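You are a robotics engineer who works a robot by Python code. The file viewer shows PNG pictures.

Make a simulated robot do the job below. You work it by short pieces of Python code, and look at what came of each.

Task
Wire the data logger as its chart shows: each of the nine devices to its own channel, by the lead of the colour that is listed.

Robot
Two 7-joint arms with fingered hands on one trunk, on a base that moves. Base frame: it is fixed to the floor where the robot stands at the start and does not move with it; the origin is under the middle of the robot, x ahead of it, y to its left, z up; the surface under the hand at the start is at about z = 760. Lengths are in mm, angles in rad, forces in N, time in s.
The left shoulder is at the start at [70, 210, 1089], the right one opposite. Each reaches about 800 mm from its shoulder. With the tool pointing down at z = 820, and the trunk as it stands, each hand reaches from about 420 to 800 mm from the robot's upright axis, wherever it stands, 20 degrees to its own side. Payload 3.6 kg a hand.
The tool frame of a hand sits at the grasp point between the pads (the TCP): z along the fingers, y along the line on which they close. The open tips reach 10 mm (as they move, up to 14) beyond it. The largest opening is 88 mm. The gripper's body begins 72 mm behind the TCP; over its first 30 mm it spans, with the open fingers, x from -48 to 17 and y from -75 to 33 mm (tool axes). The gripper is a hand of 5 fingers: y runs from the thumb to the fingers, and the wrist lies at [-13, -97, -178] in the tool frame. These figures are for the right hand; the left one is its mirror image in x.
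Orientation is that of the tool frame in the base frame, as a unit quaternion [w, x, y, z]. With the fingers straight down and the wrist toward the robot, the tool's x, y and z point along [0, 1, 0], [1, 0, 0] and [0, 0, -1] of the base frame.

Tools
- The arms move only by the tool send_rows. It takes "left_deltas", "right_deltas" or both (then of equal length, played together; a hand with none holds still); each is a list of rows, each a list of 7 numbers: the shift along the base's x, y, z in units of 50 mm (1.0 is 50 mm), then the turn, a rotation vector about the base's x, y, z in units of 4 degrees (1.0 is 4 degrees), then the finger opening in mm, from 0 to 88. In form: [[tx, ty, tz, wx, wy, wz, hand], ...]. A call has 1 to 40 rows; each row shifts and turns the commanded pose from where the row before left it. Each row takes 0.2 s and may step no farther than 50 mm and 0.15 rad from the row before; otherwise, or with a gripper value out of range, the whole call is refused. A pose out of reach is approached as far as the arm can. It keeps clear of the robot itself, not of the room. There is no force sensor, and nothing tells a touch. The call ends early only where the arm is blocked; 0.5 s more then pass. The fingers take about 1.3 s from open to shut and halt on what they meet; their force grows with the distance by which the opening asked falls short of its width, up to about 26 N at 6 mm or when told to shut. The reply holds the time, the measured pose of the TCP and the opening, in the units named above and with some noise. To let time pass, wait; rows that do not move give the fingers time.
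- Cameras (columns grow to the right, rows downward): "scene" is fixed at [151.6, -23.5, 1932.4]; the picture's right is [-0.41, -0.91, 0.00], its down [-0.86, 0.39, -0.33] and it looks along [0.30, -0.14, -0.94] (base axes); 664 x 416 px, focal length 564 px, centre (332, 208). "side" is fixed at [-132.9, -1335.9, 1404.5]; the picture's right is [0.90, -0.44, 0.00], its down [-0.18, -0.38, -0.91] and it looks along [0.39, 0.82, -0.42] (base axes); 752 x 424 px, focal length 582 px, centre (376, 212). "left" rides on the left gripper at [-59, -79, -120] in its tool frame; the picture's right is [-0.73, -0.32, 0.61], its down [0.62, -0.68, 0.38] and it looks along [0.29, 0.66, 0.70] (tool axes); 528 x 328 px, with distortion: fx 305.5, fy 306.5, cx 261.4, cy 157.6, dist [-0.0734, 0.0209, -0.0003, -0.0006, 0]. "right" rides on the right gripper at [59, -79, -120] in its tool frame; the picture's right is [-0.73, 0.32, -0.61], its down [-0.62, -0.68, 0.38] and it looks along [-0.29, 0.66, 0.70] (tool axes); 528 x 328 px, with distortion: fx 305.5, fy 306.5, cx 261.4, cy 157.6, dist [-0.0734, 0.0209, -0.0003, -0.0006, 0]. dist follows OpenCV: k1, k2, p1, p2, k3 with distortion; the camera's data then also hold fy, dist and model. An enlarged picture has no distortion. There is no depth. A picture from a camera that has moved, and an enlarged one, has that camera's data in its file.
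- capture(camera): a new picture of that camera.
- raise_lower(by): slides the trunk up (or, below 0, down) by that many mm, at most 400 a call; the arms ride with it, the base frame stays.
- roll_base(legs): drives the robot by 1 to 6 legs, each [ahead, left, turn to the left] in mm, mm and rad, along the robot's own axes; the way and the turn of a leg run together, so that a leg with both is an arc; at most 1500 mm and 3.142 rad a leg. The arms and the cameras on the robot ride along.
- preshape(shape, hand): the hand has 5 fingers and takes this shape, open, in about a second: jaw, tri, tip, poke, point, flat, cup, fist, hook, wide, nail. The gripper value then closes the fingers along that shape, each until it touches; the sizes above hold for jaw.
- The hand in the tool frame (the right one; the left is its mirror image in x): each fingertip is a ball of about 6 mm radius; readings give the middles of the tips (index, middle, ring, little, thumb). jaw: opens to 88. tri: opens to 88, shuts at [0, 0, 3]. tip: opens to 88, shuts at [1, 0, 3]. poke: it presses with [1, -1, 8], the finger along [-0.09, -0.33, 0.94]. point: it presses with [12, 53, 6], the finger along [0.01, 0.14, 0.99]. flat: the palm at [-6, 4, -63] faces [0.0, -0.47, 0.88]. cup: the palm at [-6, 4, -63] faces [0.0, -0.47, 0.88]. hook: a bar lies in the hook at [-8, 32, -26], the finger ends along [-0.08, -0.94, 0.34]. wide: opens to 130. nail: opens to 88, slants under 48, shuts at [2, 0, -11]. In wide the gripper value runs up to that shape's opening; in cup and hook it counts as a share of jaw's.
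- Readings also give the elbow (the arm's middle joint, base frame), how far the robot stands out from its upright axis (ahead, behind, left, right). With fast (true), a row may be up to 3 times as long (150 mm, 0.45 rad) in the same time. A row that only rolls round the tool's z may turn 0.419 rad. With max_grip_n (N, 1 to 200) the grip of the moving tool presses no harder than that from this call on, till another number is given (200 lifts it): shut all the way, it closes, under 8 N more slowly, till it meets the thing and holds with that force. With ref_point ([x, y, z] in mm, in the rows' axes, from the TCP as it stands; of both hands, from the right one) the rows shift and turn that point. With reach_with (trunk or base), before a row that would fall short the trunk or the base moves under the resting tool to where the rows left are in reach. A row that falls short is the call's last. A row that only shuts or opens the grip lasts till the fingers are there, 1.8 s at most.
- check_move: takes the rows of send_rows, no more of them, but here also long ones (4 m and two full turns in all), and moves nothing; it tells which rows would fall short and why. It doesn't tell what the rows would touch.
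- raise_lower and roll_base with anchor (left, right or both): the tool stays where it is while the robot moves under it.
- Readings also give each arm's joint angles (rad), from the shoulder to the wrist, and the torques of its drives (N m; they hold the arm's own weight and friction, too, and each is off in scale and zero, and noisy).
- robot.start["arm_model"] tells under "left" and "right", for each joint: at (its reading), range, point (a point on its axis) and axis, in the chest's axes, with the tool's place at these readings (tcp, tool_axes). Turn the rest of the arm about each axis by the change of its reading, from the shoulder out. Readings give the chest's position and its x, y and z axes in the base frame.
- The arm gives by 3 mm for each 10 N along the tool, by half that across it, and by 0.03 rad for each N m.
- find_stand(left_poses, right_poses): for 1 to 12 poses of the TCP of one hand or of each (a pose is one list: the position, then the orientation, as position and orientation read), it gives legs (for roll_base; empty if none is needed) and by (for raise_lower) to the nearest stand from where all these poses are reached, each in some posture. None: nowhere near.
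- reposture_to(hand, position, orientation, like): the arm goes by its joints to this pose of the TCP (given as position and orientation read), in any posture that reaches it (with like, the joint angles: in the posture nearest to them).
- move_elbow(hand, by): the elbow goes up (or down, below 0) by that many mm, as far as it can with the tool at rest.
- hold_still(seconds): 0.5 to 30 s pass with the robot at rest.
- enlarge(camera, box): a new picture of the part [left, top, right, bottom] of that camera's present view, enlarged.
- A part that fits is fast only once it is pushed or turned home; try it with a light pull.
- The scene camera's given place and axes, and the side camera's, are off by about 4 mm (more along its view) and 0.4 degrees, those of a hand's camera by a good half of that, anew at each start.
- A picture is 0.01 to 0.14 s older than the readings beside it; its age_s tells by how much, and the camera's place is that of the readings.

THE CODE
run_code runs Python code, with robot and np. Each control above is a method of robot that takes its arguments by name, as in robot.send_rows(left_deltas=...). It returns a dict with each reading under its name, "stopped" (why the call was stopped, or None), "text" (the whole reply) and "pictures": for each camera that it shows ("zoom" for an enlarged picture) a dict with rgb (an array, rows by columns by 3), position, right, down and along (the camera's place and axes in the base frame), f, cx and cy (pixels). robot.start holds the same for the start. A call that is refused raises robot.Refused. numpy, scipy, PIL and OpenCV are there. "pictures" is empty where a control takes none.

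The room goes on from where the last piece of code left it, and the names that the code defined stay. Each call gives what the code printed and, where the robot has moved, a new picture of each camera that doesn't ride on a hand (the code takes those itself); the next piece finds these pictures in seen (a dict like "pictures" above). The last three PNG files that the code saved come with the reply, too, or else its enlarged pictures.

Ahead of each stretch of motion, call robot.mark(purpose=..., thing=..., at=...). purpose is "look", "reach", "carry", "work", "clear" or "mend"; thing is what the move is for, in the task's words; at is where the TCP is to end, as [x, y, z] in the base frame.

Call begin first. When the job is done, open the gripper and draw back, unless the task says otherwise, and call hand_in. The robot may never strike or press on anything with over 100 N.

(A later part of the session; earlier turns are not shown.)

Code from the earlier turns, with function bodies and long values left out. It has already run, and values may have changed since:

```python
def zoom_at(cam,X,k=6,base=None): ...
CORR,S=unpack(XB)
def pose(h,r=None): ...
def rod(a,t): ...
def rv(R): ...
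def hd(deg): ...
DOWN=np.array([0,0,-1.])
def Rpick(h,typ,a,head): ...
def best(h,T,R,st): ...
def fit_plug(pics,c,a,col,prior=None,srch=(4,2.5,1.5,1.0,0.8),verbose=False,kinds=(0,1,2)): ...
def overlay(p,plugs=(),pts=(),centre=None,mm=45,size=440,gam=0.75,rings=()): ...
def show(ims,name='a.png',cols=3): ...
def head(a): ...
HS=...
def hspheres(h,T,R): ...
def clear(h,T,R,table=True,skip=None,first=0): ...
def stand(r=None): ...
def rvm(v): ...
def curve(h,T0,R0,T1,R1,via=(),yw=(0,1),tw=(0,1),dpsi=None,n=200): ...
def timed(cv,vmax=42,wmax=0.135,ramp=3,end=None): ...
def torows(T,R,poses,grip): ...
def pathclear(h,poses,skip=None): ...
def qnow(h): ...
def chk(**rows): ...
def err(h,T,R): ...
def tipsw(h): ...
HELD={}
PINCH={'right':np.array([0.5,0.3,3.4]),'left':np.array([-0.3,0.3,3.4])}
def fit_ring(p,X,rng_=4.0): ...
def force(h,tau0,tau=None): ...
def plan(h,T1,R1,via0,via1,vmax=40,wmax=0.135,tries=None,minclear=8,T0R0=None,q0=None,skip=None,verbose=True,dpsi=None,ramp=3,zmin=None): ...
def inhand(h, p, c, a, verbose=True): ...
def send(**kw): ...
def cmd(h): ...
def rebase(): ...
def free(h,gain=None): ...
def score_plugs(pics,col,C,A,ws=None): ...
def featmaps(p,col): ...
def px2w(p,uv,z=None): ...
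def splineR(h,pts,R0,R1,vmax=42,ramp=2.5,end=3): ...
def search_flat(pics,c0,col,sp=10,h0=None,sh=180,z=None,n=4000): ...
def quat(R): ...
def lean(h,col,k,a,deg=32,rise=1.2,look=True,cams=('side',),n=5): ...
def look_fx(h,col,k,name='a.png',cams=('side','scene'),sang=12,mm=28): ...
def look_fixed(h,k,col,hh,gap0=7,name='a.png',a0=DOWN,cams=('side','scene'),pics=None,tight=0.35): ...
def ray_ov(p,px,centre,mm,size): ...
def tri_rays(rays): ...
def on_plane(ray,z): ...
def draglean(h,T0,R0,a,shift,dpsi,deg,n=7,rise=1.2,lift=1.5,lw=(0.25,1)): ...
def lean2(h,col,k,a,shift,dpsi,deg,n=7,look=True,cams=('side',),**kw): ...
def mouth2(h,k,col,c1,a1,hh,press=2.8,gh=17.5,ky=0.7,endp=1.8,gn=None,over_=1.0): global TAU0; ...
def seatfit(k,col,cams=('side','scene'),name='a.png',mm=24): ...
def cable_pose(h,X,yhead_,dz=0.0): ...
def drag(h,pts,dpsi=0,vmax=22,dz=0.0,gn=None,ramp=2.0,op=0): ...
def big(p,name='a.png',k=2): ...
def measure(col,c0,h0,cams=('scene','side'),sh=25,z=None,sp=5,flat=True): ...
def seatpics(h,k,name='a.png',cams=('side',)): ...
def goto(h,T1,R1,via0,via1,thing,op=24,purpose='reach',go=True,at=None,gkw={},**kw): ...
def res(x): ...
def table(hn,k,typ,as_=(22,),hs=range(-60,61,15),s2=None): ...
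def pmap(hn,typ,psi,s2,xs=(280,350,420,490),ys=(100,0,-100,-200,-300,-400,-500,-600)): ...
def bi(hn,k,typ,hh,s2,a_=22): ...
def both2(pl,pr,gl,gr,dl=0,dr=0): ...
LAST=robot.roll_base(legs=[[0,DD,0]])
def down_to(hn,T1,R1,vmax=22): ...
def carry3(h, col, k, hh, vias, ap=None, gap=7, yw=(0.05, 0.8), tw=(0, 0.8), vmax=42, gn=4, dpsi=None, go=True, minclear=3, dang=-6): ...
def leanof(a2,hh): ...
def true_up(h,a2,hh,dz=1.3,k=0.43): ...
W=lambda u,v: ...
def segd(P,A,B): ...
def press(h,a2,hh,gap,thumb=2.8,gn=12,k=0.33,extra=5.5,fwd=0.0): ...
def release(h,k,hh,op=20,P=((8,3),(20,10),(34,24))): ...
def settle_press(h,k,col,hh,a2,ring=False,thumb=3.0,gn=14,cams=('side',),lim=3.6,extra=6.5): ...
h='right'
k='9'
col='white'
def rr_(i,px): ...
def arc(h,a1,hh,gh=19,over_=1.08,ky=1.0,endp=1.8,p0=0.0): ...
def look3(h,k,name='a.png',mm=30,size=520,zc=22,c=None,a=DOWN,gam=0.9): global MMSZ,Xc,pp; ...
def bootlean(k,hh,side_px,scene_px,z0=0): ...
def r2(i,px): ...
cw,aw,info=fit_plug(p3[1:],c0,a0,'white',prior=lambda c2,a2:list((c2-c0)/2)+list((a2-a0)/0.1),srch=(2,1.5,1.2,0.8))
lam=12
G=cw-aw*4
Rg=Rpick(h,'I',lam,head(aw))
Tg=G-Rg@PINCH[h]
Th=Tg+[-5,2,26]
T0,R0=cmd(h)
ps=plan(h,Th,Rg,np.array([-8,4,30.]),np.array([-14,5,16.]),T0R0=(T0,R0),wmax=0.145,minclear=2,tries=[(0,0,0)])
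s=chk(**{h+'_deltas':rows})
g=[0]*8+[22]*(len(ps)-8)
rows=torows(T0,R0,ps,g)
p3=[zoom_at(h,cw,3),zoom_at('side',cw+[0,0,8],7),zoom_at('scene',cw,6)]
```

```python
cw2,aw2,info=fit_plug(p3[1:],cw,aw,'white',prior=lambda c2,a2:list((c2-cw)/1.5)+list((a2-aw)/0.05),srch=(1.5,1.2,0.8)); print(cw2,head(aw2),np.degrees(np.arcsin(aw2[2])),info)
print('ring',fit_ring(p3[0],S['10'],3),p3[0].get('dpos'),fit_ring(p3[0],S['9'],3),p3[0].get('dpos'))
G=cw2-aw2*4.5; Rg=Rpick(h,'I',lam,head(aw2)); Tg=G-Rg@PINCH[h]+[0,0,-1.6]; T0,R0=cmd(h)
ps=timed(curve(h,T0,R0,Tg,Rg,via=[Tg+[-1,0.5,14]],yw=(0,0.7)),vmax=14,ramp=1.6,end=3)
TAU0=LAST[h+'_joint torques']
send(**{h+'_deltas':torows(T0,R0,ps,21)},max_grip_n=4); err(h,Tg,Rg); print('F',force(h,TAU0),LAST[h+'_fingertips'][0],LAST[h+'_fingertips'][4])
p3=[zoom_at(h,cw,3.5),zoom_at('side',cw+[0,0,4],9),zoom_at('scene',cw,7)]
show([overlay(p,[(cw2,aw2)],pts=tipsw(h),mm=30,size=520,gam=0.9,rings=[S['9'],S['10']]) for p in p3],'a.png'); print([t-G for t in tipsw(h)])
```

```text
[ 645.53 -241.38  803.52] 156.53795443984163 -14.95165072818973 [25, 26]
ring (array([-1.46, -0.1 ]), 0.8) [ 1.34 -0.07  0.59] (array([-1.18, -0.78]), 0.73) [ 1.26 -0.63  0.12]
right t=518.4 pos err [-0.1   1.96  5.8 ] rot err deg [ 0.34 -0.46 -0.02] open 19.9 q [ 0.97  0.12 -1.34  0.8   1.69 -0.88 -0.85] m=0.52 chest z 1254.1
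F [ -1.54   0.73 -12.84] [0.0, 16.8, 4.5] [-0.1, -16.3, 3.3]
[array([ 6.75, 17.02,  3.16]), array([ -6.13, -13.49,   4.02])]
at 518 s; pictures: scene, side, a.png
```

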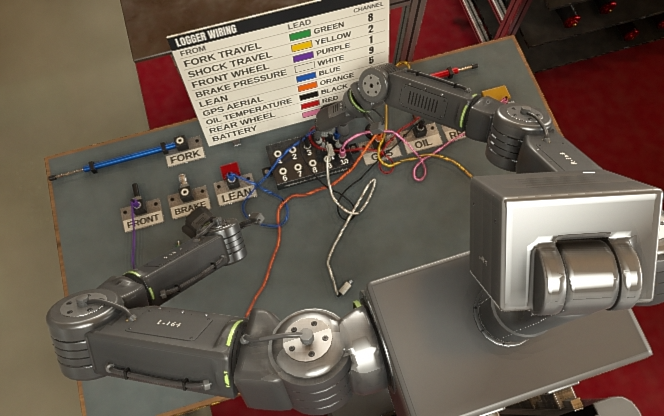

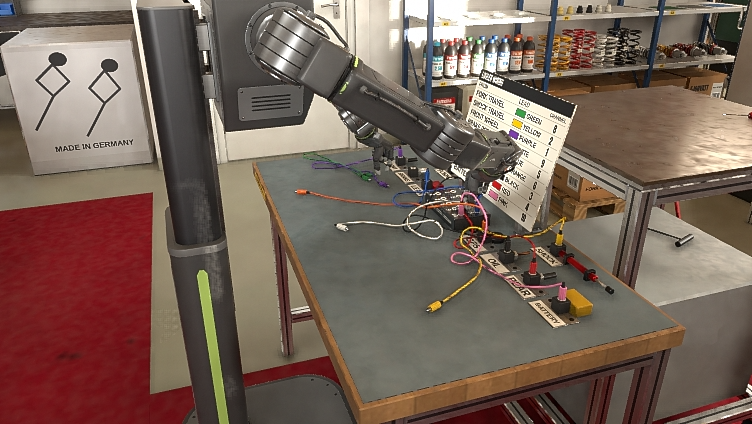

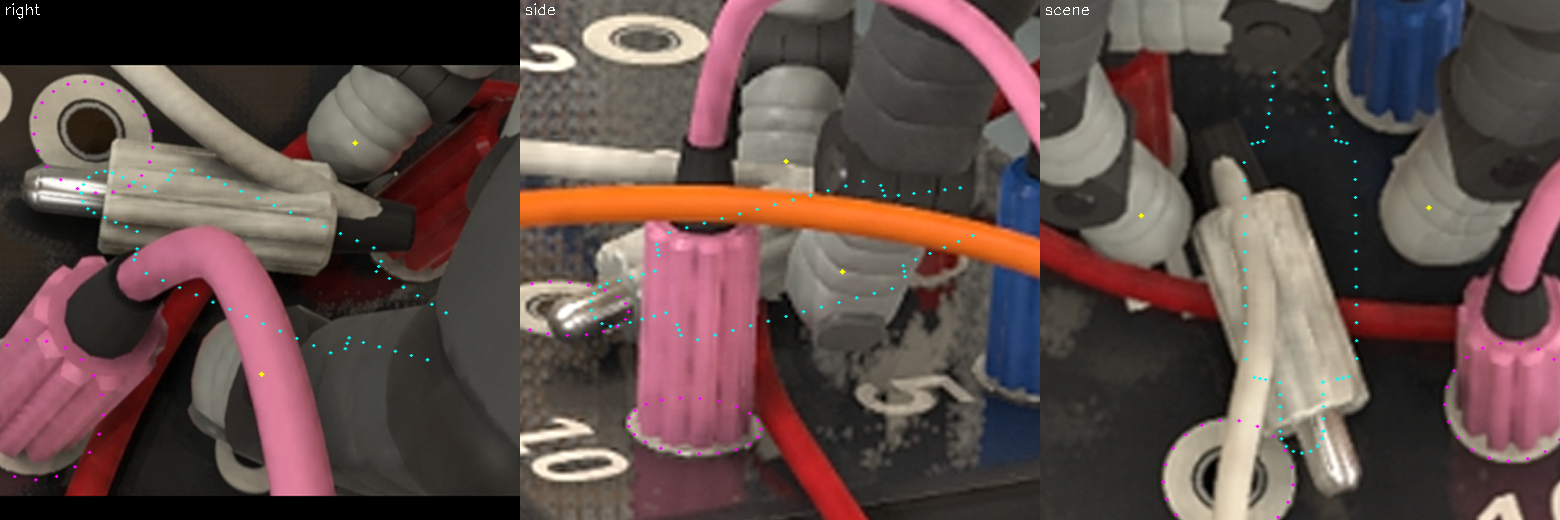

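```python
for p in p3: p.pop('dpos',None)
print(fit_ring(p3[0],S['9'],3),p3[0].get('dpos'))
def r3(i,px): return ray_ov(p3[i],px,cw2,30,520)
ball,e=tri_rays([r3(0,[42,188]),r3(1,[48,316]),r3(2,[296,472])]); print(ball,e)
boot,e=tri_rays([r3(0,[412,228]),r3(2,[178,128])]); print(boot,e,np.linalg.norm(boot-ball))
a0=(ball-boot)/np.linalg.norm(ball-boot); c0=ball-a0*(13+6.9)
cw3,aw3,info=fit_plug([p3[0],p3[2]],c0,a0,'white',prior=lambda c2,a2:list((c2-c0)/1.0)+list((a2-a0)/0.04),srch=(1.5,1.2,0.8)); print(c0,head(a0),np.degrees(np.arcsin(a0[2])),cw3,head(aw3),np.degrees(np.arcsin(aw3[2])),info)
show([overlay(p,[(cw3,aw3)],centre=cw2,pts=tipsw(h),mm=30,size=520,gam=0.9,rings=[S['9'],S['10']]) for p in p3],'a.png')
X=S['4']+[-8,0,35]; p4=[zoom_at('side',X,7),zoom_at('scene',X,6)]
show([overlay(p,[(S['4']+[0,0,13],DOWN),(S['5']+[0,0,13],DOWN)],centre=X,mm=45,size=640,gam=0.8) for p in p4],'b.png')
```

```text
(array([-0.42, -1.22]), 0.68) [ 0.64 -1.03 -0.43]
[ 620.93 -235.01  799.02] [0.37, 0.19, 0.33]
[ 661.31 -238.03  811.46] [0.11, 0.11] 42.36414669675305
[ 639.9  -236.43  804.87] 175.73481293350423 -17.080471843710217 [ 640.04 -236.23  804.77] 176.4995521034067 -17.405265477239197 [27, 41]
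at 518 s; pictures: a.png, b.png
```

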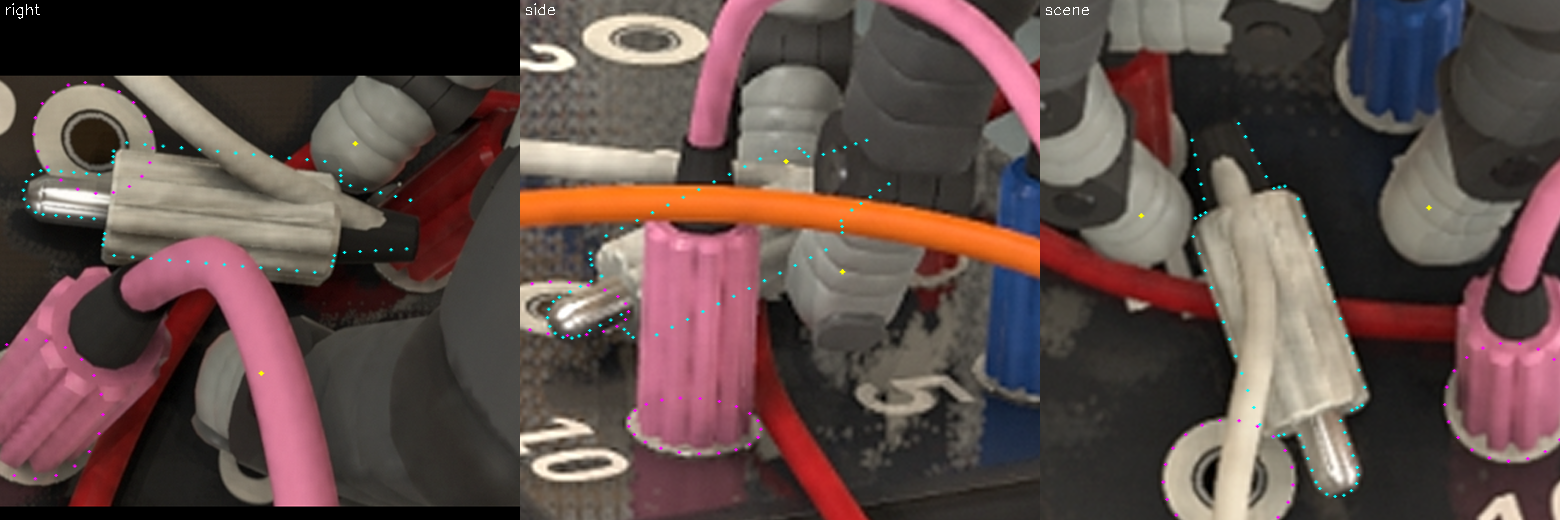

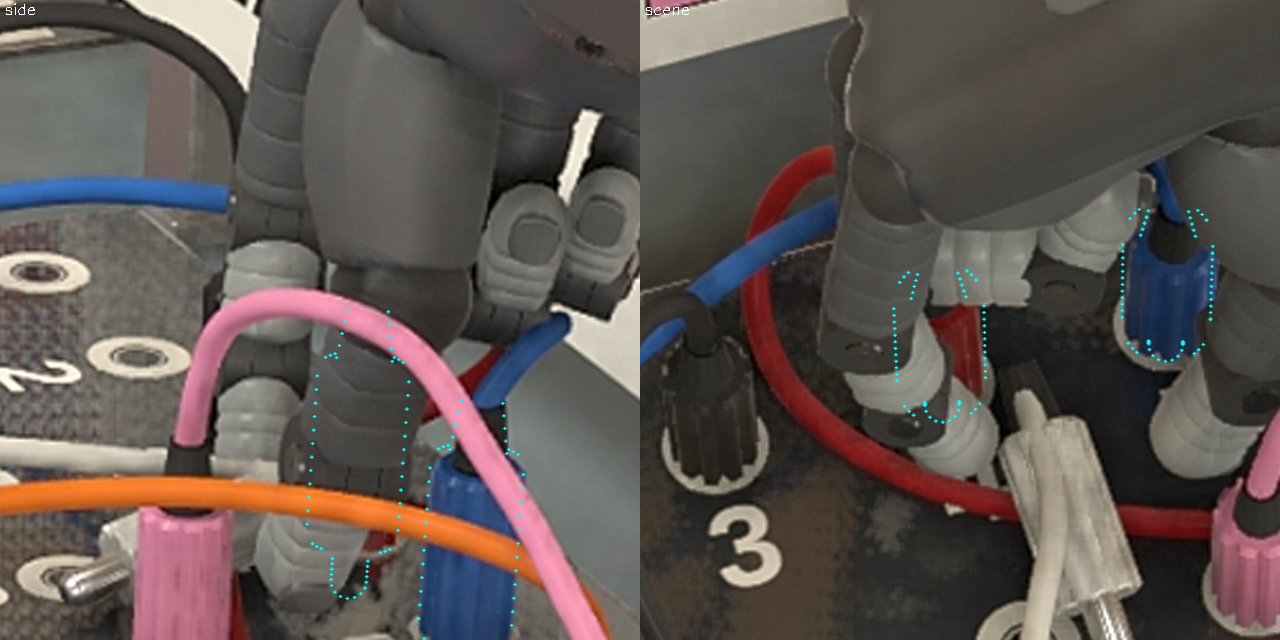

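```python
print(HS[HS[:,2]>-66].round(0).tolist())
def stub(h,T,R,ks=('4','5','3','10'),top=48):
    P,r=hspheres(h,T,R); o=[]
    for kk in ks:
        Q=P-S[kk]; dd=np.hypot(np.maximum(np.hypot(Q[:,0],Q[:,1])-2,0),np.maximum(Q[:,2]-top,0))-r; o.append((kk,round(float(dd.min()),1),int(dd.argmin())))
    return o
print('now',stub(h,*pose(h)))
G=cw3-aw3*5
for lam_ in (-5,0.01,5,10):
    for dh_ in (0,-10):
        Rg=Rpick(h,'I',lam_,head(aw3)+dh_); Tg=G-Rg@PINCH[h]; print(lam_,dh_,round(float(best(h,Tg,Rg,stand())),2),clear(h,Tg,Rg),stub(h,Tg,Rg))
table(h,'9','I',(22,),range(-25,11,5))
```

```text
[[1.0, 12.0, 3.0, 6.0], [2.0, 17.0, -3.0, 6.0], [3.0, 22.0, -10.0, 7.0], [5.0, 28.0, -19.0, 7.0], [6.0, 33.0, -28.0, 8.0], [8.0, 29.0, -45.0, 8.0], [10.0, 24.0, -65.0, 11.0], [0.0, -13.0, 3.0, 6.0], [0.0, -18.0, -5.0, 8.0], [0.0, -23.0, -14.0, 8.0], [1.0, -29.0, -30.0, 9.0], [2.0, -35.0, -45.0, 11.0], [-8.0, 30.0, -30.0, 7.0], [-8.0, 12.0, -22.0, 6.0], [-8.0, -3.0, -32.0, 6.0], [-8.0, 26.0, -50.0, 8.0], [-23.0, 27.0, -30.0, 7.0], [-22.0, 8.0, -25.0, 6.0], [-21.0, -7.0, -38.0, 6.0], [-23.0, 25.0, -50.0, 8.0], [-40.0, 27.0, -34.0, 6.0], [-37.0, 10.0, -29.0, 6.0], [-31.0, -5.0, -37.0, 6.0], [-40.0, 25.0, -50.0, 7.0]]
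now [('4', -0.1, 15), ('5', 0.1, 21), ('3', 10.4, 4), ('10', 10.9, 9)]
-5 0 0.58 (0.0, 'plug 4', 20) [('4', -1.9, 20), ('5', 12.7, 21), ('3', 8.4, 19), ('10', 6.9, 10)]
-5 -10 0.62 (0.2, 'plug 4', 20) [('4', -1.4, 20), ('5', 9.5, 26), ('3', 10.8, 19), ('10', 1.9, 10)]
0.01 0 0.52 (-2.4, 'plug 4', 20) [('4', -4.5, 20), ('5', 11.3, 21), ('3', 7.3, 19), ('10', 9.7, 10)]
0.01 -10 0.58 (-2.0, 'plug 4', 20) [('4', -2.7, 20), ('5', 8.3, 21), ('3', 11.1, 19), ('10', 4.7, 10)]
5 0 0.44 (-4.5, 'plug 4', 20) [('4', -6.0, 20), ('5', 10.7, 21), ('3', 6.7, 19), ('10', 11.6, 9)]
5 -10 0.53 (-3.8, 'plug 4', 20) [('4', -2.9, 20), ('5', 6.6, 21), ('3', 10.1, 14), ('10', 7.5, 9)]
10 0 0.24 (-6.0, 'plug 4', 20) [('4', -6.0, 20), ('5', 7.9, 10), ('3', 6.6, 19), ('10', 13.0, 8)]
10 -10 0.46 (-3.7, 'plug 4', 20) [('4', -2.2, 20), ('5', 5.8, 21), ('3', 8.9, 14), ('10', 9.0, 9)]
right 9 I 22 [(-25, 0.58, 9), (-20, 0.64, 7), (-15, 0.68, 6), (-10, 0.72, 4), (-5, 0.75, 3), (0, 0.78, 1), (5, 0.8, -2), (10, 0.82, -4)]
at 518 s; pictures: none, as the robot has not moved
```

```python
print('now',clear(h,*pose(h)),HS[15],HS[20],HS[21],HS[19])
for gh_ in (15,17):
    G=cw3-aw3*(gh_-13)
    for lam_ in (-10,-5,0.01,5):
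        o=[]
        for dh_ in (15,8,0,-8,-14,-20):
            Rg=Rpick(h,'I',lam_,head(aw3)+dh_); Tg=G-Rg@PINCH[h]; s_=stub(h,Tg,Rg,top=40); o.append((dh_,clear(h,Tg,Rg)[0],min(x[1] for x in s_)))
        print(gh_,lam_,o)
print(stub(h,*pose(h),top=40))
```

```text
now (-1.5, 'plug 4', 15) [ -8.  12. -22.   6.] [-22.   8. -25.   6.] [-21.  -7. -38.   6.] [-23.  27. -30.   7.]
15 -10 [(15, 5.3, 6.1), (8, 3.3, 4.4), (0, 0.1, 2.5), (-8, -2.9, -1.1), (-14, -4.8, -3.4), (-20, -5.9, -4.8)]
15 -5 [(15, 3.9, 4.4), (8, 2.2, 2.5), (0, 1.1, 1.1), (-8, -1.5, 0.9), (-14, -3.6, -1.2), (-20, -5.2, -3.4)]
15 0.01 [(15, 1.3, 2.3), (8, -0.8, -0.0), (0, -2.1, -1.6), (-8, -1.8, -1.3), (-14, -2.3, 0.1), (-20, -4.3, -1.3)]
15 5 [(15, -0.7, 0.4), (8, -3.5, -2.1), (0, -5.2, -4.0), (-8, -4.2, -2.8), (-14, -2.0, -0.5), (-20, -3.2, 0.7)]
17 -10 [(15, 5.5, 5.4), (8, 4.1, 3.8), (0, 2.1, 2.6), (-8, -0.9, 0.6), (-14, -3.0, -2.0), (-20, -4.5, -3.8)]
17 -5 [(15, 2.7, 2.8), (8, 1.2, 0.8), (0, 0.2, -0.5), (-8, 0.2, -0.5), (-14, -1.6, 0.4), (-20, -3.5, -1.9)]
17 0.01 [(15, 0.2, 0.7), (8, -1.8, -1.8), (0, -2.6, -3.5), (-8, -2.3, -2.7), (-14, -1.1, -0.9), (-20, -2.4, 0.4)]
17 5 [(15, -1.9, -0.6), (8, -4.5, -3.7), (0, -4.8, -5.9), (-8, -4.5, -3.6), (-14, -2.3, -1.0), (-20, -1.2, 1.7)]
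[('4', -0.1, 15), ('5', 6.2, 21), ('3', 11.7, 4), ('10', 10.9, 9)]
at 518 s; pictures: none, as the robot has not moved
```

```python
ti=tipsw(h)[0]; print('index now',ti, 'thumb',tipsw(h)[1])
for gh_ in (19,20.5,22):
    G=cw3-aw3*(gh_-13)
    for lam_ in (-5,0.01,5,10):
        o=[]
        for dh_ in (0,-5,-10,-15,-20):
            Rg=Rpick(h,'I',lam_,head(aw3)+dh_); Tg=G-Rg@PINCH[h]+[0,0,-0.8]; c_=clear(h,Tg,Rg); o.append((dh_,c_[0],c_[2]))
        print(gh_,lam_,o)
    print('  index shift',[(G+Rpick(h,'I',5,head(aw3)+dh_)[:,1]*16.5-ti).round(1).tolist() for dh_ in (0,-10,-20)])
table(h,'9','I',(13,16,19),(-25,-18,-10))
```

```text
index now [ 656.27 -226.09  807.84] thumb [ 643.39 -256.6   808.71]
19 -5 [(0, -0.8, 20), (-5, -0.8, 20), (-10, -0.5, 20), (-15, -0.4, 9), (-20, -2.0, 9)]
19 0.01 [(0, -2.9, 20), (-5, -2.9, 20), (-10, -2.6, 20), (-15, -1.4, 20), (-20, -0.8, 9)]
19 5 [(0, -5.0, 20), (-5, -5.0, 20), (-10, -4.1, 20), (-15, -1.9, 20), (-20, 0.3, 20)]
19 10 [(0, -6.0, 20), (-5, -5.5, 20), (-10, -3.3, 20), (-15, -1.0, 20), (-20, -0.3, 15)]
  index shift [[-9.5, 6.0, -1.3], [-6.7, 5.6, -1.3], [-3.9, 4.6, -1.3]]
20.5 -5 [(0, -0.6, 20), (-5, -0.6, 20), (-10, -0.4, 20), (-15, 0.2, 20), (-20, -0.6, 9)]
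20.5 0.01 [(0, -2.5, 20), (-5, -2.5, 20), (-10, -2.3, 20), (-15, -1.2, 20), (-20, 0.4, 20)]
20.5 5 [(0, -4.5, 20), (-5, -4.5, 20), (-10, -3.5, 20), (-15, -1.5, 20), (-20, 0.1, 15)]
20.5 10 [(0, -5.9, 20), (-5, -4.4, 20), (-10, -2.5, 20), (-15, -1.3, 15), (-20, -1.7, 15)]
  index shift [[-8.1, 5.9, -0.8], [-5.2, 5.5, -0.8], [-2.5, 4.6, -0.8]]
22 -5 [(0, -0.2, 20), (-5, -0.2, 20), (-10, -0.1, 20), (-15, 0.4, 20), (-20, 0.9, 9)]
22 0.01 [(0, -2.0, 20), (-5, -2.0, 20), (-10, -1.8, 20), (-15, -0.8, 20), (-20, 0.7, 15)]
22 5 [(0, -4.1, 20), (-5, -3.9, 20), (-10, -2.6, 20), (-15, -0.8, 20), (-20, -1.3, 15)]
22 10 [(0, -4.5, 20), (-5, -3.2, 20), (-10, -1.9, 15), (-15, -2.7, 15), (-20, -3.1, 15)]
  index shift [[-6.6, 5.8, -0.4], [-3.8, 5.4, -0.4], [-1.1, 4.5, -0.4]]
right 9 I 13 [(-25, 0.55, 2), (-18, 0.62, 2), (-10, 0.69, 2)]
right 9 I 16 [(-25, 0.56, 9), (-18, 0.63, 7), (-10, 0.7, 4)]
right 9 I 19 [(-25, 0.57, 9), (-18, 0.64, 7), (-10, 0.71, 4)]
at 518 s; pictures: none, as the robot has not moved
```

```python
G=np.array([647.2,-239.8,805.6]); Rg=Rpick(h,'I',3,159.5); Tg=G-Rg@PINCH[h]+[0,0,-0.8]; print(clear(h,Tg,Rg),stub(h,Tg,Rg,top=40))
T0,R0=cmd(h); Rm=rvm(rv(Rg@R0.T)*0.55)@R0
ps=[((T0+Tg)/2+[0,0,2.5],Rm),(Tg+[0,0,1.0],Rg),(Tg,Rg)]
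send(**{h+'_deltas':torows(T0,R0,ps,21)+[[0,0,0,0,0,0,0]]},max_grip_n=4); err(h,Tg,Rg); print('F',force(h,TAU0),LAST[h+'_fingertips'][0],LAST[h+'_fingertips'][4])
p3=[zoom_at(h,G,3.5),zoom_at('side',G,9),zoom_at('scene',G,7)]
print(fit_ring(p3[0],S['9'],3),p3[0].get('dpos'))
show([overlay(p,[],centre=cw3,pts=tipsw(h),mm=30,size=520,gam=0.9,rings=[S['9'],S['10']]) for p in p3],'a.png'); print(tipsw(h))
```

```text
(1.5, 'plug 4', 15) [('4', 2.3, 19), ('5', 6.8, 21), ('3', 12.5, 14), ('10', 7.0, 9)]
right t=520.7 pos err [2.07 0.82 3.23] rot err deg [ 0.02 -0.09 -0.14] open 3.7 q [ 0.97  0.19 -1.42  1.    1.53 -0.77 -0.73] m=0.59 chest z 1253.6
F [-2.13  0.15 -4.  ] [0.7, 9.5, 3.8] [0.2, -11.8, 3.3]
(array([1.06, 0.3 ]), 0.71) [-0.97  0.22 -0.48]
[array([ 652.31, -230.29,  807.65]), array([ 645.3 , -250.41,  808.1 ])]
at 521 s; pictures: scene, side, a.png
```

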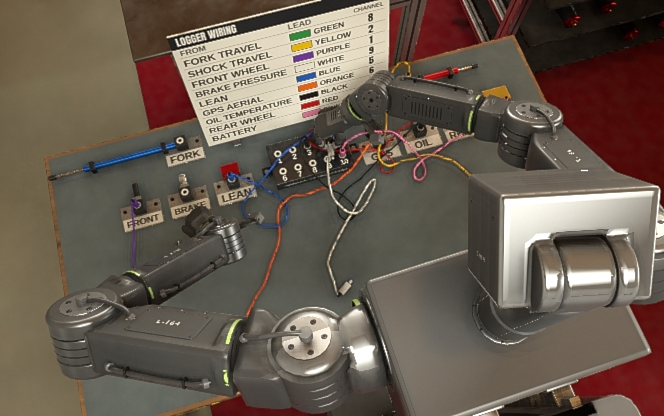

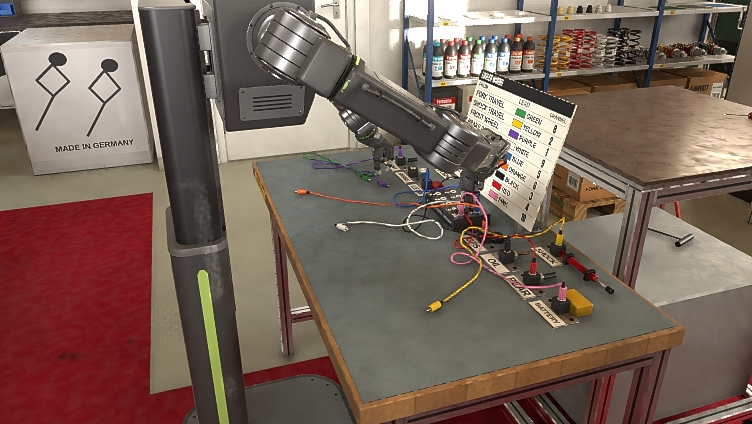

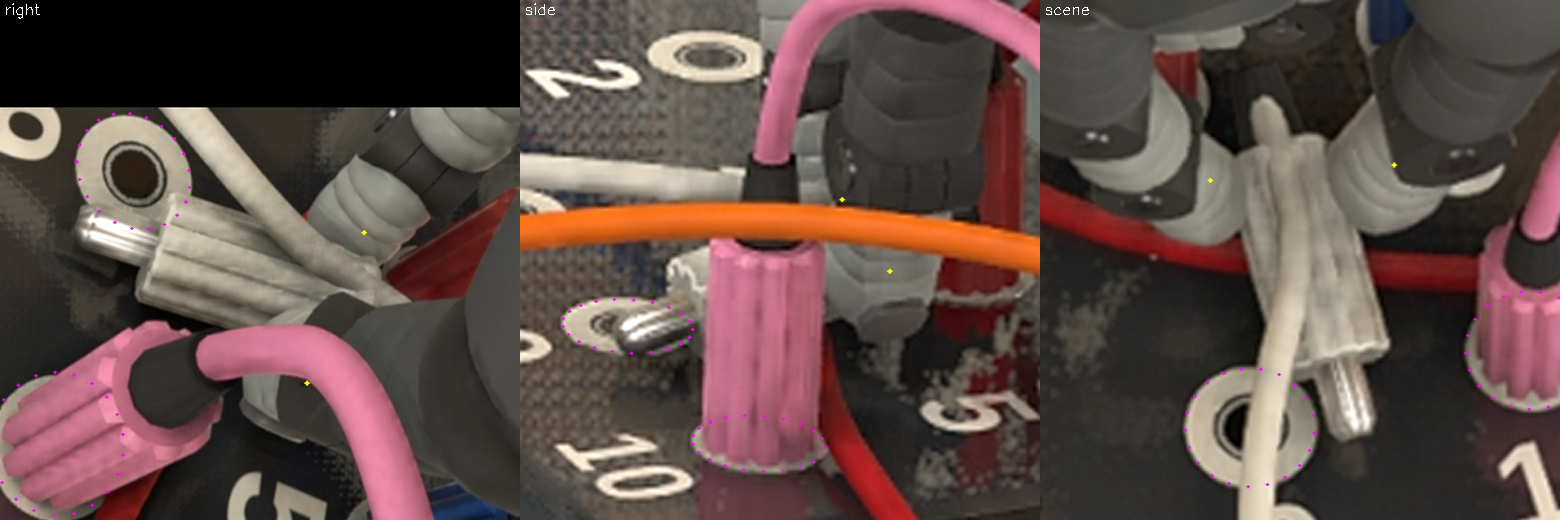

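```python
def r3(i,px): return ray_ov(p3[i],px,cw3,30,520)
ball,e=tri_rays([r3(0,[98,228]),r3(1,[120,332]),r3(2,[315,417])]); print(ball,e)
face,e=tri_rays([r3(0,[160,250]),r3(2,[303,356])]); print(face,e)
a0=hd(173)*np.cos(np.radians(8))+[0,0,-np.sin(np.radians(8))]; c0=ball-a0*19.9
cw4,aw4,info=fit_plug([p3[0],p3[2]],c0,a0,'white',prior=lambda c2,a2:list((c2+a2*19.9-ball)/0.4)+list((a2-a0)/0.15),srch=(2,1.5,1.2,0.8)); print(cw4,head(aw4),np.degrees(np.arcsin(aw4[2])),info)
ct,at,out,dh3=inhand(h,p3[0],cw4,aw4); print(at,np.degrees(np.arcsin(at[1])))
show([overlay(p,[(cw4,aw4)],centre=cw3,pts=[t+dh3 for t in tipsw(h)],mm=30,size=520,gam=0.9) for p in p3],'a.png')
```

```text
[ 622.04 -235.14  798.82] [0.21, 0.04, 0.2]
[ 628.93 -236.63  800.77] [0.29, 0.29]
[ 641.23 -237.39  802.66] 172.60542742507488 -12.148980347146662 [26, 31]
in hand: outward -0.6, pinch above front 21.7, angle 15.4, tips apart 21.3, reading error [ 0.94  1.83 -3.97]
[ 0.94 -0.22  0.26] -12.956171593164123
at 521 s; pictures: a.png
```

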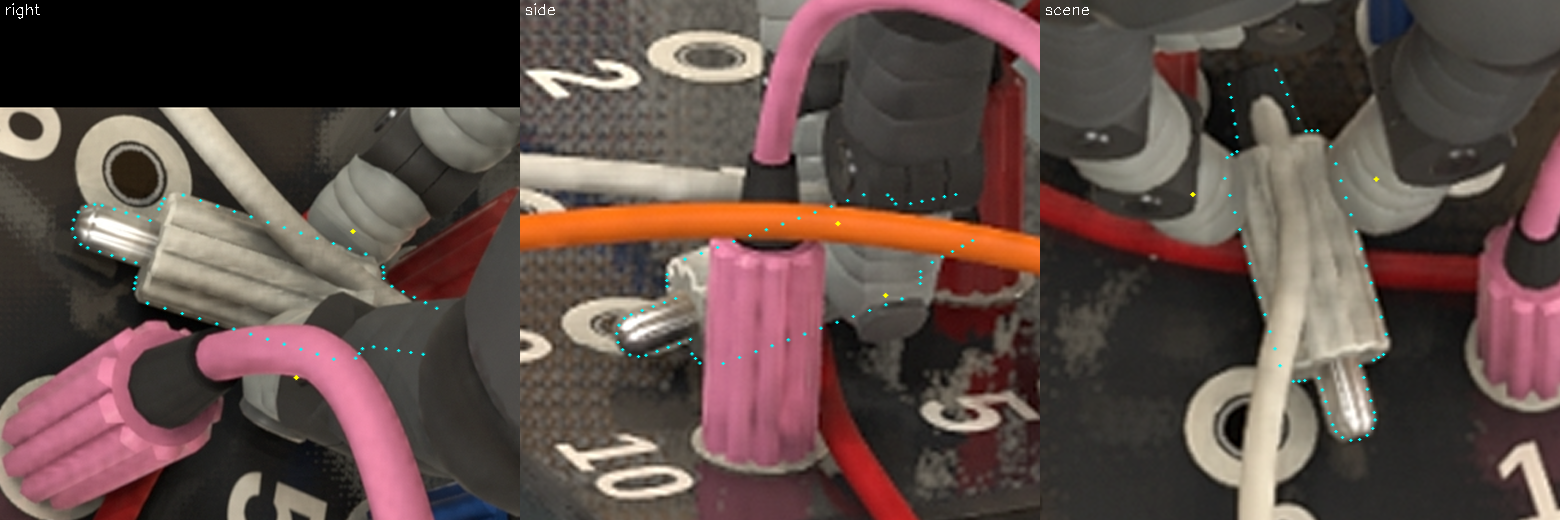

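```python
HELD[h]=(ct,at); hh=-18
ok=carry3(h,col,k,hh,lambda T0,Tv:[T0+[-4,1,20],Tv+[2,2,24]],ap=19,dang=0,gap=6,tw=(0.08,0.95),minclear=-1)
if ok:
    Xc=S[k]+[0,0,20]; pp=[zoom_at(h,Xc,2.6),zoom_at('side',Xc,8),zoom_at('scene',Xc,8)]; MMSZ=(30,520)
    show([overlay(p,[],pts=tipsw(h),centre=Xc,mm=30,size=520,rings=[S[k]],gam=0.9) for p in pp],'a.png'); print(LAST[h+'_fingertips'],pose(h)[0]-cmd(h)[0])
```

```text
12 (1.8, 'plug 10', 8, 0) every row is in reach
right t=523.6 pos err [-0.05 -0.68  0.43] rot err deg [ 0.03  0.04 -0.08] open 3.3 q [ 0.6   0.27 -1.51  1.47 -0.83 -0.81  0.33] m=0.61 chest z 1253.5
reading - commanded [-0.05 -0.68  0.43] [ 0.03  0.04 -0.08]
[[0.5, 9.7, 4.1], [-7.4, -1.4, -45.0], [-20.7, -5.2, -50.9], [-30.3, -6.0, -55.8], [-0.4, -9.7, 2.6]] [-0.04 -0.51  0.33]
at 524 s; pictures: scene, side, a.png
```

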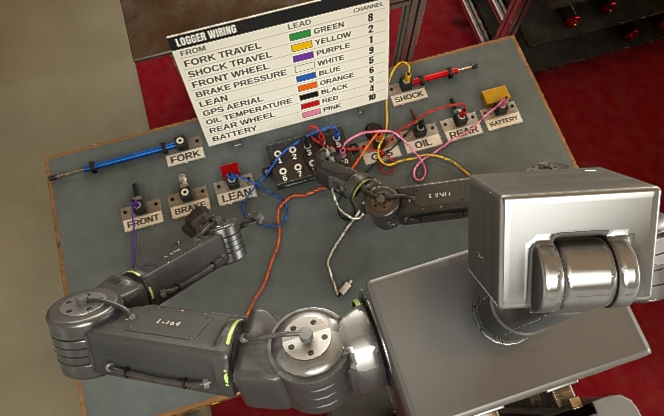

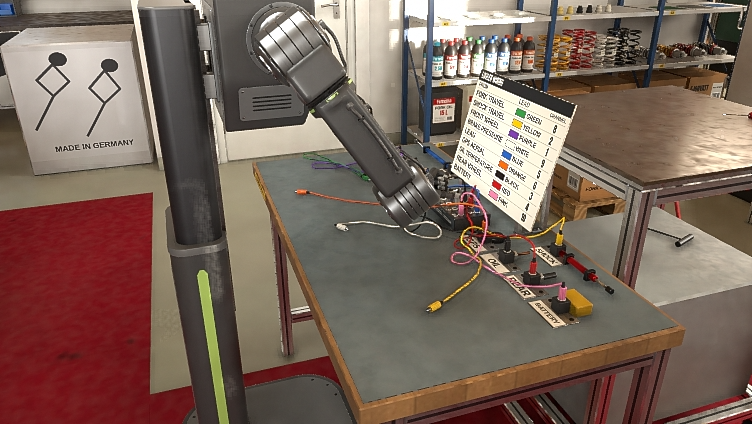

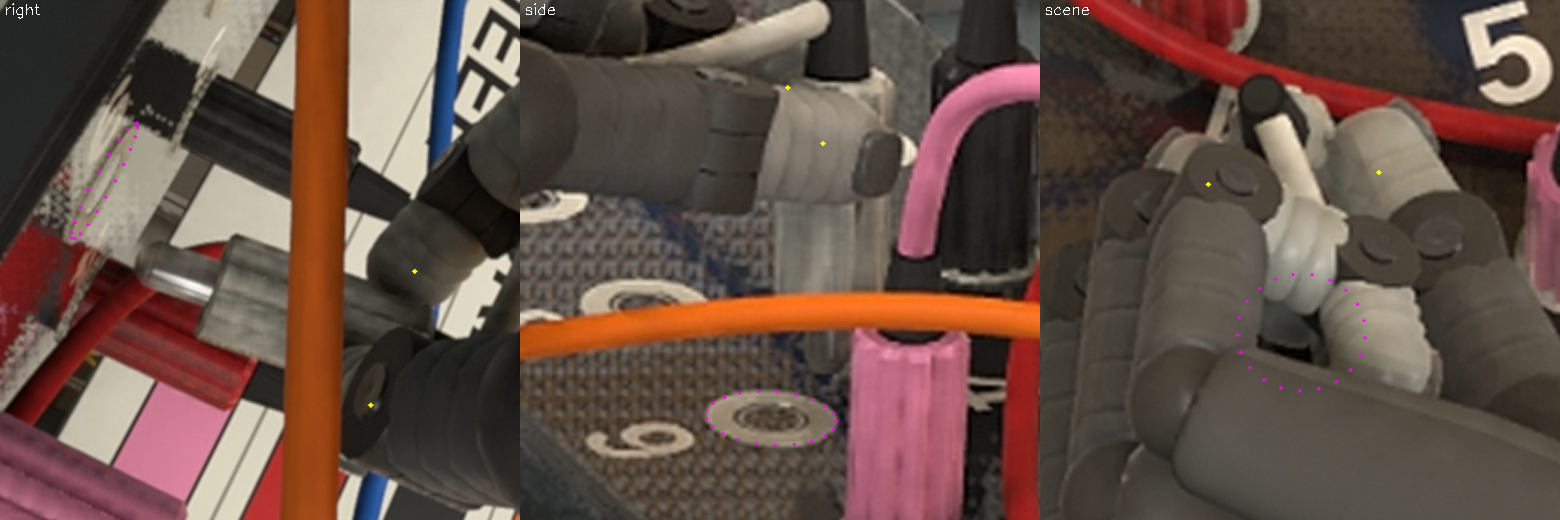

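```python
def rr_(i,px): return ray_ov(pp[i],px,Xc,*MMSZ)
ball,e1=tri_rays([rr_(0,np.array([158,264])+[1,0]),rr_(1,[310,351])]); print('ball',ball-S[k],e1)
bb,e3=tri_rays([rr_(2,[234,128]),rr_(1,[318,74])]); print('rear',bb-S[k],e3,np.linalg.norm(bb-ball))
o,v=rr_(2,[222,92]); ts=np.linspace(1100,1300,4001); Pp=o+ts[:,None]*v; Pp=Pp[Pp[:,2]>ball[2]+20]; boot=Pp[np.argmin(np.abs(np.linalg.norm(Pp-ball,axis=1)-42.9))]; print('boot',boot-S[k])
a_=(ball-boot)/np.linalg.norm(ball-boot); print(leanof(a_,hh),leanof((ball-bb)/np.linalg.norm(ball-bb),hh)); c_=ball-a_*19.9
print(inhand(h,pp[0],c_,a_)[2])
show([overlay(p,[(c_,a_)],pts=tipsw(h),centre=Xc,mm=30,size=520,rings=[S[k]],gam=0.9) for p in pp],'a.png')
```

```text
ball [ 4.28 -4.91  9.7 ] [0.09, 0.09]
rear [ 6.73  0.12 42.06] [0.15, 0.15] 32.84024449652391
boot [ 7.13  1.34 52.05]
[1.05 9.12] [1.35 9.68]
in hand: outward 2.8, pinch above front 21.7, angle 18.0, tips apart 19.5, reading error [1.4  0.3  0.06]
2.8045704397960636
at 524 s; pictures: a.png
```

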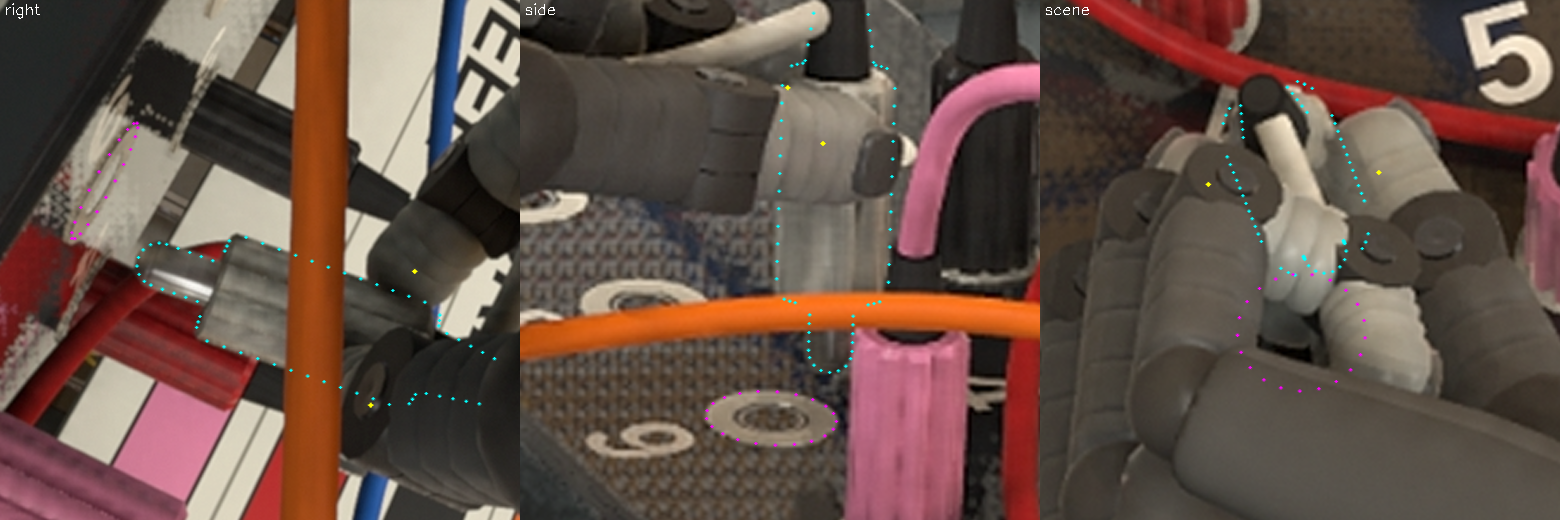

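```python
def rigid_in(h,k,ball,a1,frac=1.0,press=3.4,go=True,pitch=True):
    global TAU0
    T0,R0=cmd(h); Tr=pose(h)[0]; w=np.cross(a1,DOWN); w=w/np.linalg.norm(w)*np.arccos(-a1[2])*frac; e=S[k]+[0,0,2.5]-ball; ps=[]
    for s,lat,dz in ((0.55,0.6,(e[2]+1.5)*0.4),(1,1,e[2]+1.2),(1,1,e[2]-press*0.6),(1,1,e[2]-press)):
        Rr=rvm(w*s); ps.append((T0+(Rr-np.eye(3))@(Tr-ball)+np.r_[e[:2]*lat,dz],Rr@R0))
    print(pathclear(h,ps),clear(h,ps[-1][0]-[0,0,7],ps[-1][1])); rows=torows(T0,R0,ps,0); s=chk(**{h+'_deltas':rows+[[0,0,-0.3,0,0,0,0]]}); print(s)
    if go and s.endswith('in reach') and clear(h,ps[-1][0]-[0,0,7],ps[-1][1])[0]>0:
        TAU0=LAST[h+'_joint torques']; robot.mark(purpose='work',thing='%s plug into socket %s'%(col,k),at=(S[k]+[0,0,18]).round(0).tolist())
        send(**{h+'_deltas':rows}); print('F',force(h,TAU0),LAST[h+'_fingertips'][0],LAST[h+'_fingertips'][4],pose(h)[0]-cmd(h)[0]); return True
a_=(a_+(ball-bb)/np.linalg.norm(ball-bb)); a_/=np.linalg.norm(a_)
if rigid_in(h,k,ball,a_,frac=1.0,press=3.6): look3(h,k)
```

```text
(9.8, 'plug 10', 8, 3) (3.7, 'table', 36)
every row is in reach
F [-3.82 -1.4  -1.29] [0.5, 9.7, 4.1] [-1.3, -10.3, 3.5] [ 0.42 -0.81  1.84]
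at 525 s; pictures: scene, side, a.png
```

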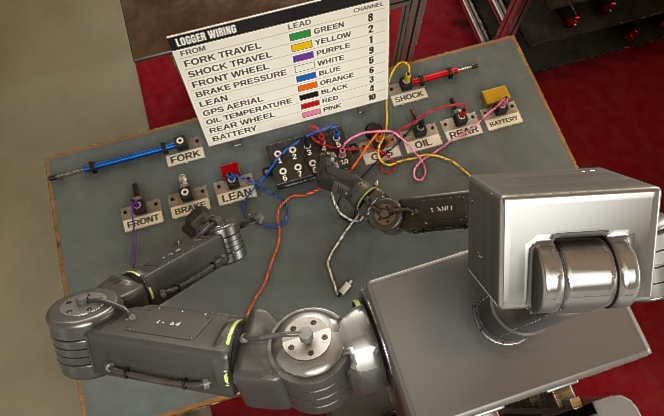

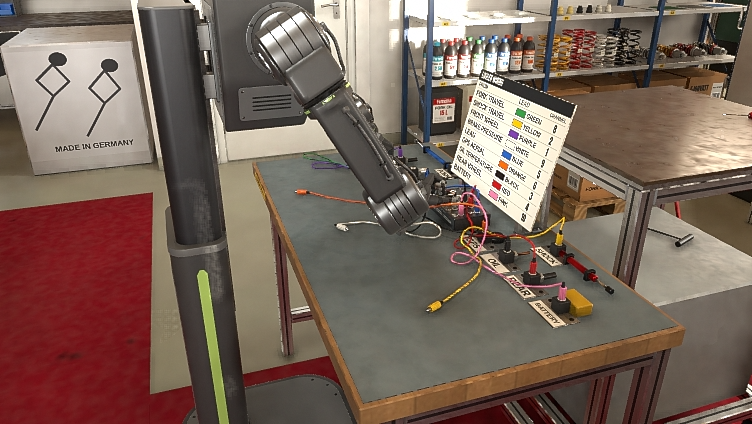

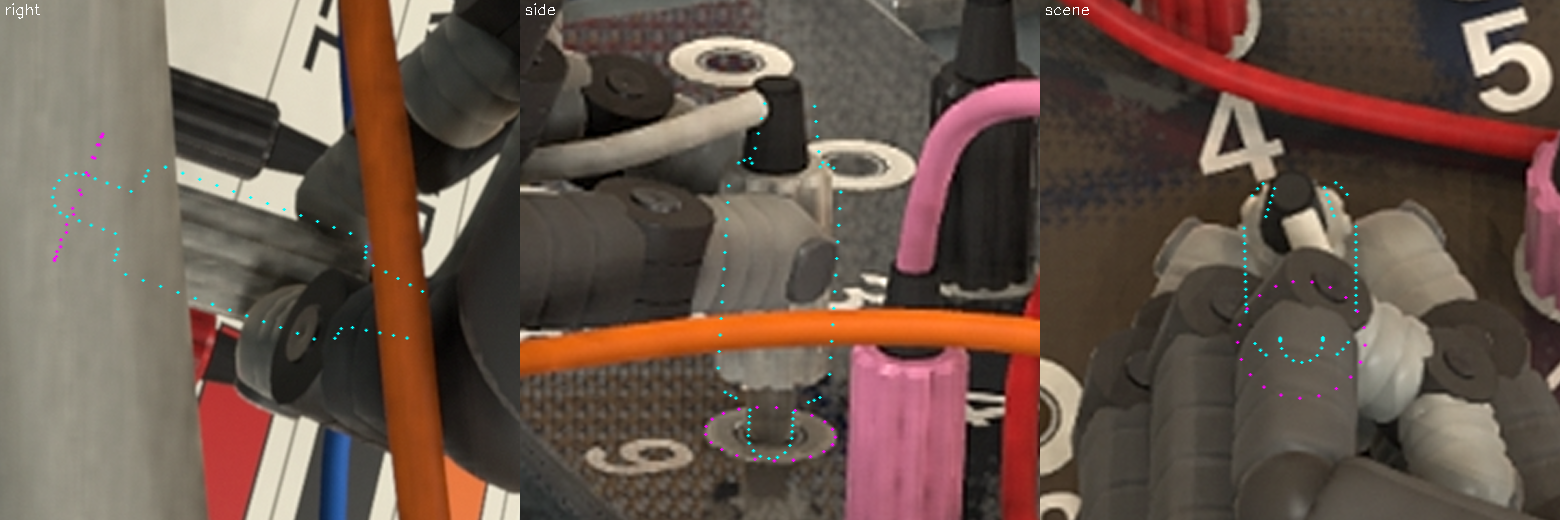

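```python
a2=bootlean(k,hh,[259,81],[255,188],z0=0)
d=hd(hh); y=np.cross([0,0,1],d); ln=leanof(a2,hh); e=-(d*ln[0]+y*ln[1])*0.3; T0,R0=cmd(h); th=-y*2.2+d*0.6; D=7.5+5.2; m=T0+R0@PINCH[h]
ps=[]
for s,u,dz in ((0.3,0.35,-2.4),(0.7,0.85,-D*0.62),(1,1,-D)):
    Rr=rod(y,np.radians(2.0)*s); ps.append((m+Rr@(T0-m)+e+th*u+[0,0,dz],Rr@R0))
print(clear(h,*ps[-1]))
send(**{h+'_deltas':torows(T0,R0,ps,0)},max_grip_n=11); print('F',force(h,TAU0),LAST[h+'_fingertips'][0],LAST[h+'_fingertips'][4],pose(h)[0]-cmd(h)[0])
look3(h,k,c=S[k]+[0,0,13],zc=18)
```

```text
boot [-1.    0.92 44.24] [0.04, 0.04] gap 8.3 lean [-1.6   0.74]
(3.2, 'table', 36)
F [-3.81 -5.06 -9.37] [-0.4, 9.2, 3.9] [-4.9, -6.8, 1.6] [0.09 2.05 5.63]
at 526 s; pictures: scene, side, a.png
```

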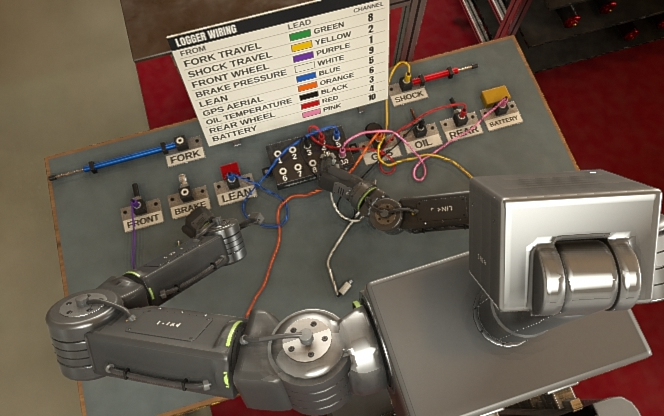

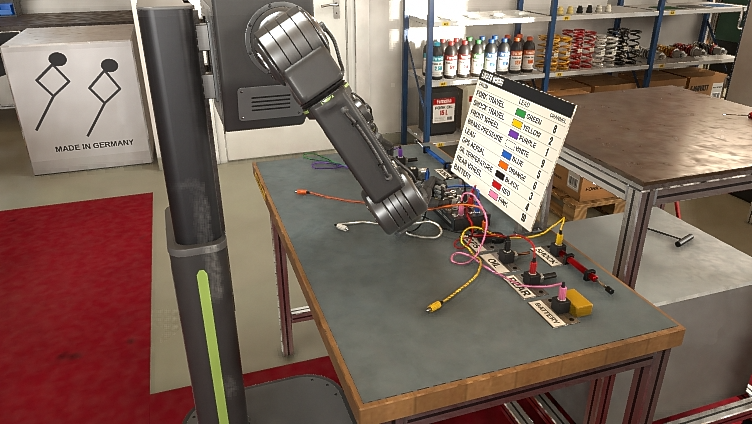

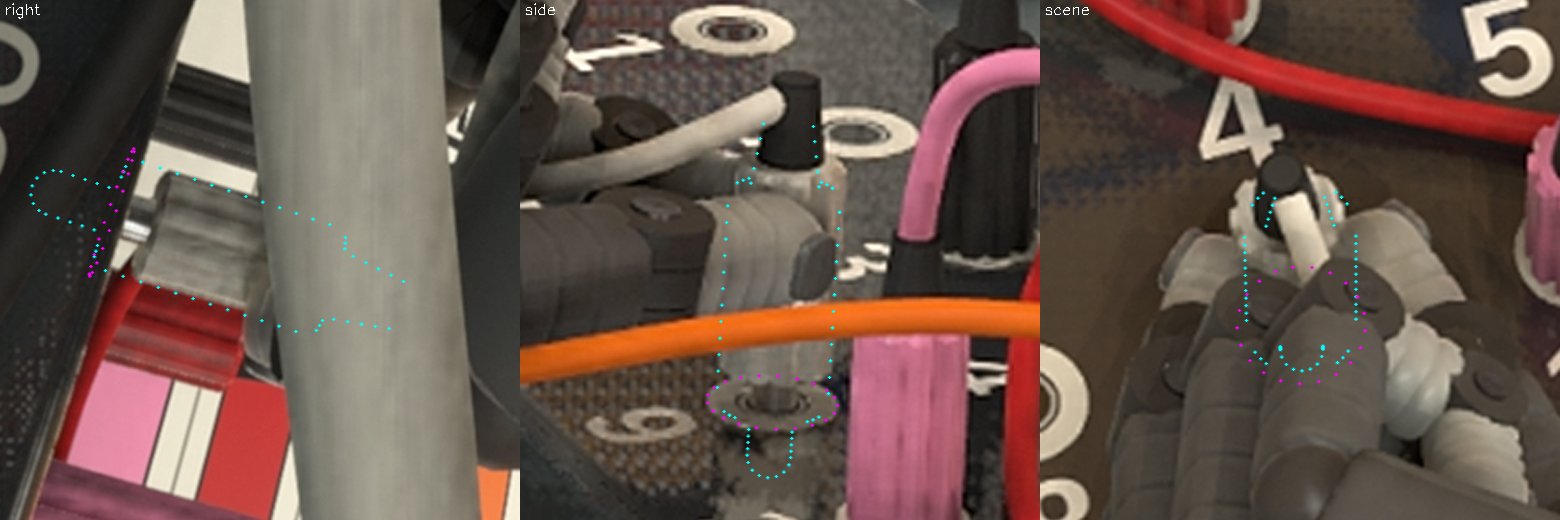

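```python
a2=bootlean(k,hh,[277,77],[243,171],z0=0)
tw=tipsw(h); print([t-S[k] for t in tw]); m=(tw[0]+tw[1])/2; ax=S[k]-a2*(m[2]-S[k][2])/abs(a2[2]); print('axis-pinch (d,y)',(ax-m)@d,(ax-m)@y,'height',m[2]-S[k][2], 'cmd pinch',cmd(h)[0]+cmd(h)[1]@PINCH[h]-S[k])
```

```text
boot [ 1.62  1.26 40.12] [0.09, 0.09] gap 4.2 lean [1.65 2.42]
[array([-0.27,  8.75, 21.7 ]), array([-6.14, -6.82, 23.87])]
axis-pinch (d,y) 4.002665565672359 1.0369823867021253 height 22.782094193701823 cmd pinch [-3.83 -1.27 13.83]
at 526 s; pictures: none, as the robot has not moved
```

```python
T0,R0=cmd(h); m0=T0+R0@PINCH[h]; tgt=S[k]+np.r_[0.9,0.6,22.5]+d*1.2; e=tgt-m0
robot.mark(purpose='mend',thing='white plug in socket 9',at=tgt.round(0).tolist())
ps=[(T0+[0,0,e[2]*0.45],R0),(T0+[0,0,e[2]*0.9]+e*[1,1,0]*0.15,R0),(T0+[0,0,e[2]]+e*[1,1,0]*0.75,R0),(T0+e,R0)]
send(**{h+'_deltas':torows(T0,R0,ps,17)+[[0,0,0,0,0,0,0]]},max_grip_n=6); print('F',force(h,TAU0),LAST[h+'_fingertips'][0],LAST[h+'_fingertips'][4],pose(h)[0]-cmd(h)[0]); print([t-S[k] for t in tipsw(h)])
look3(h,k,c=S[k]+[0,0,17],zc=18)
```

```text
F [-3.13 -0.55  0.45] [1.3, 8.6, 3.4] [0.0, -12.0, 2.5] [ 0.12 -0.35  0.56]
[array([ 4.54,  7.84, 23.7 ]), array([ -2.36, -11.54,  21.79])]
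at 528 s; pictures: scene, side, a.png
```

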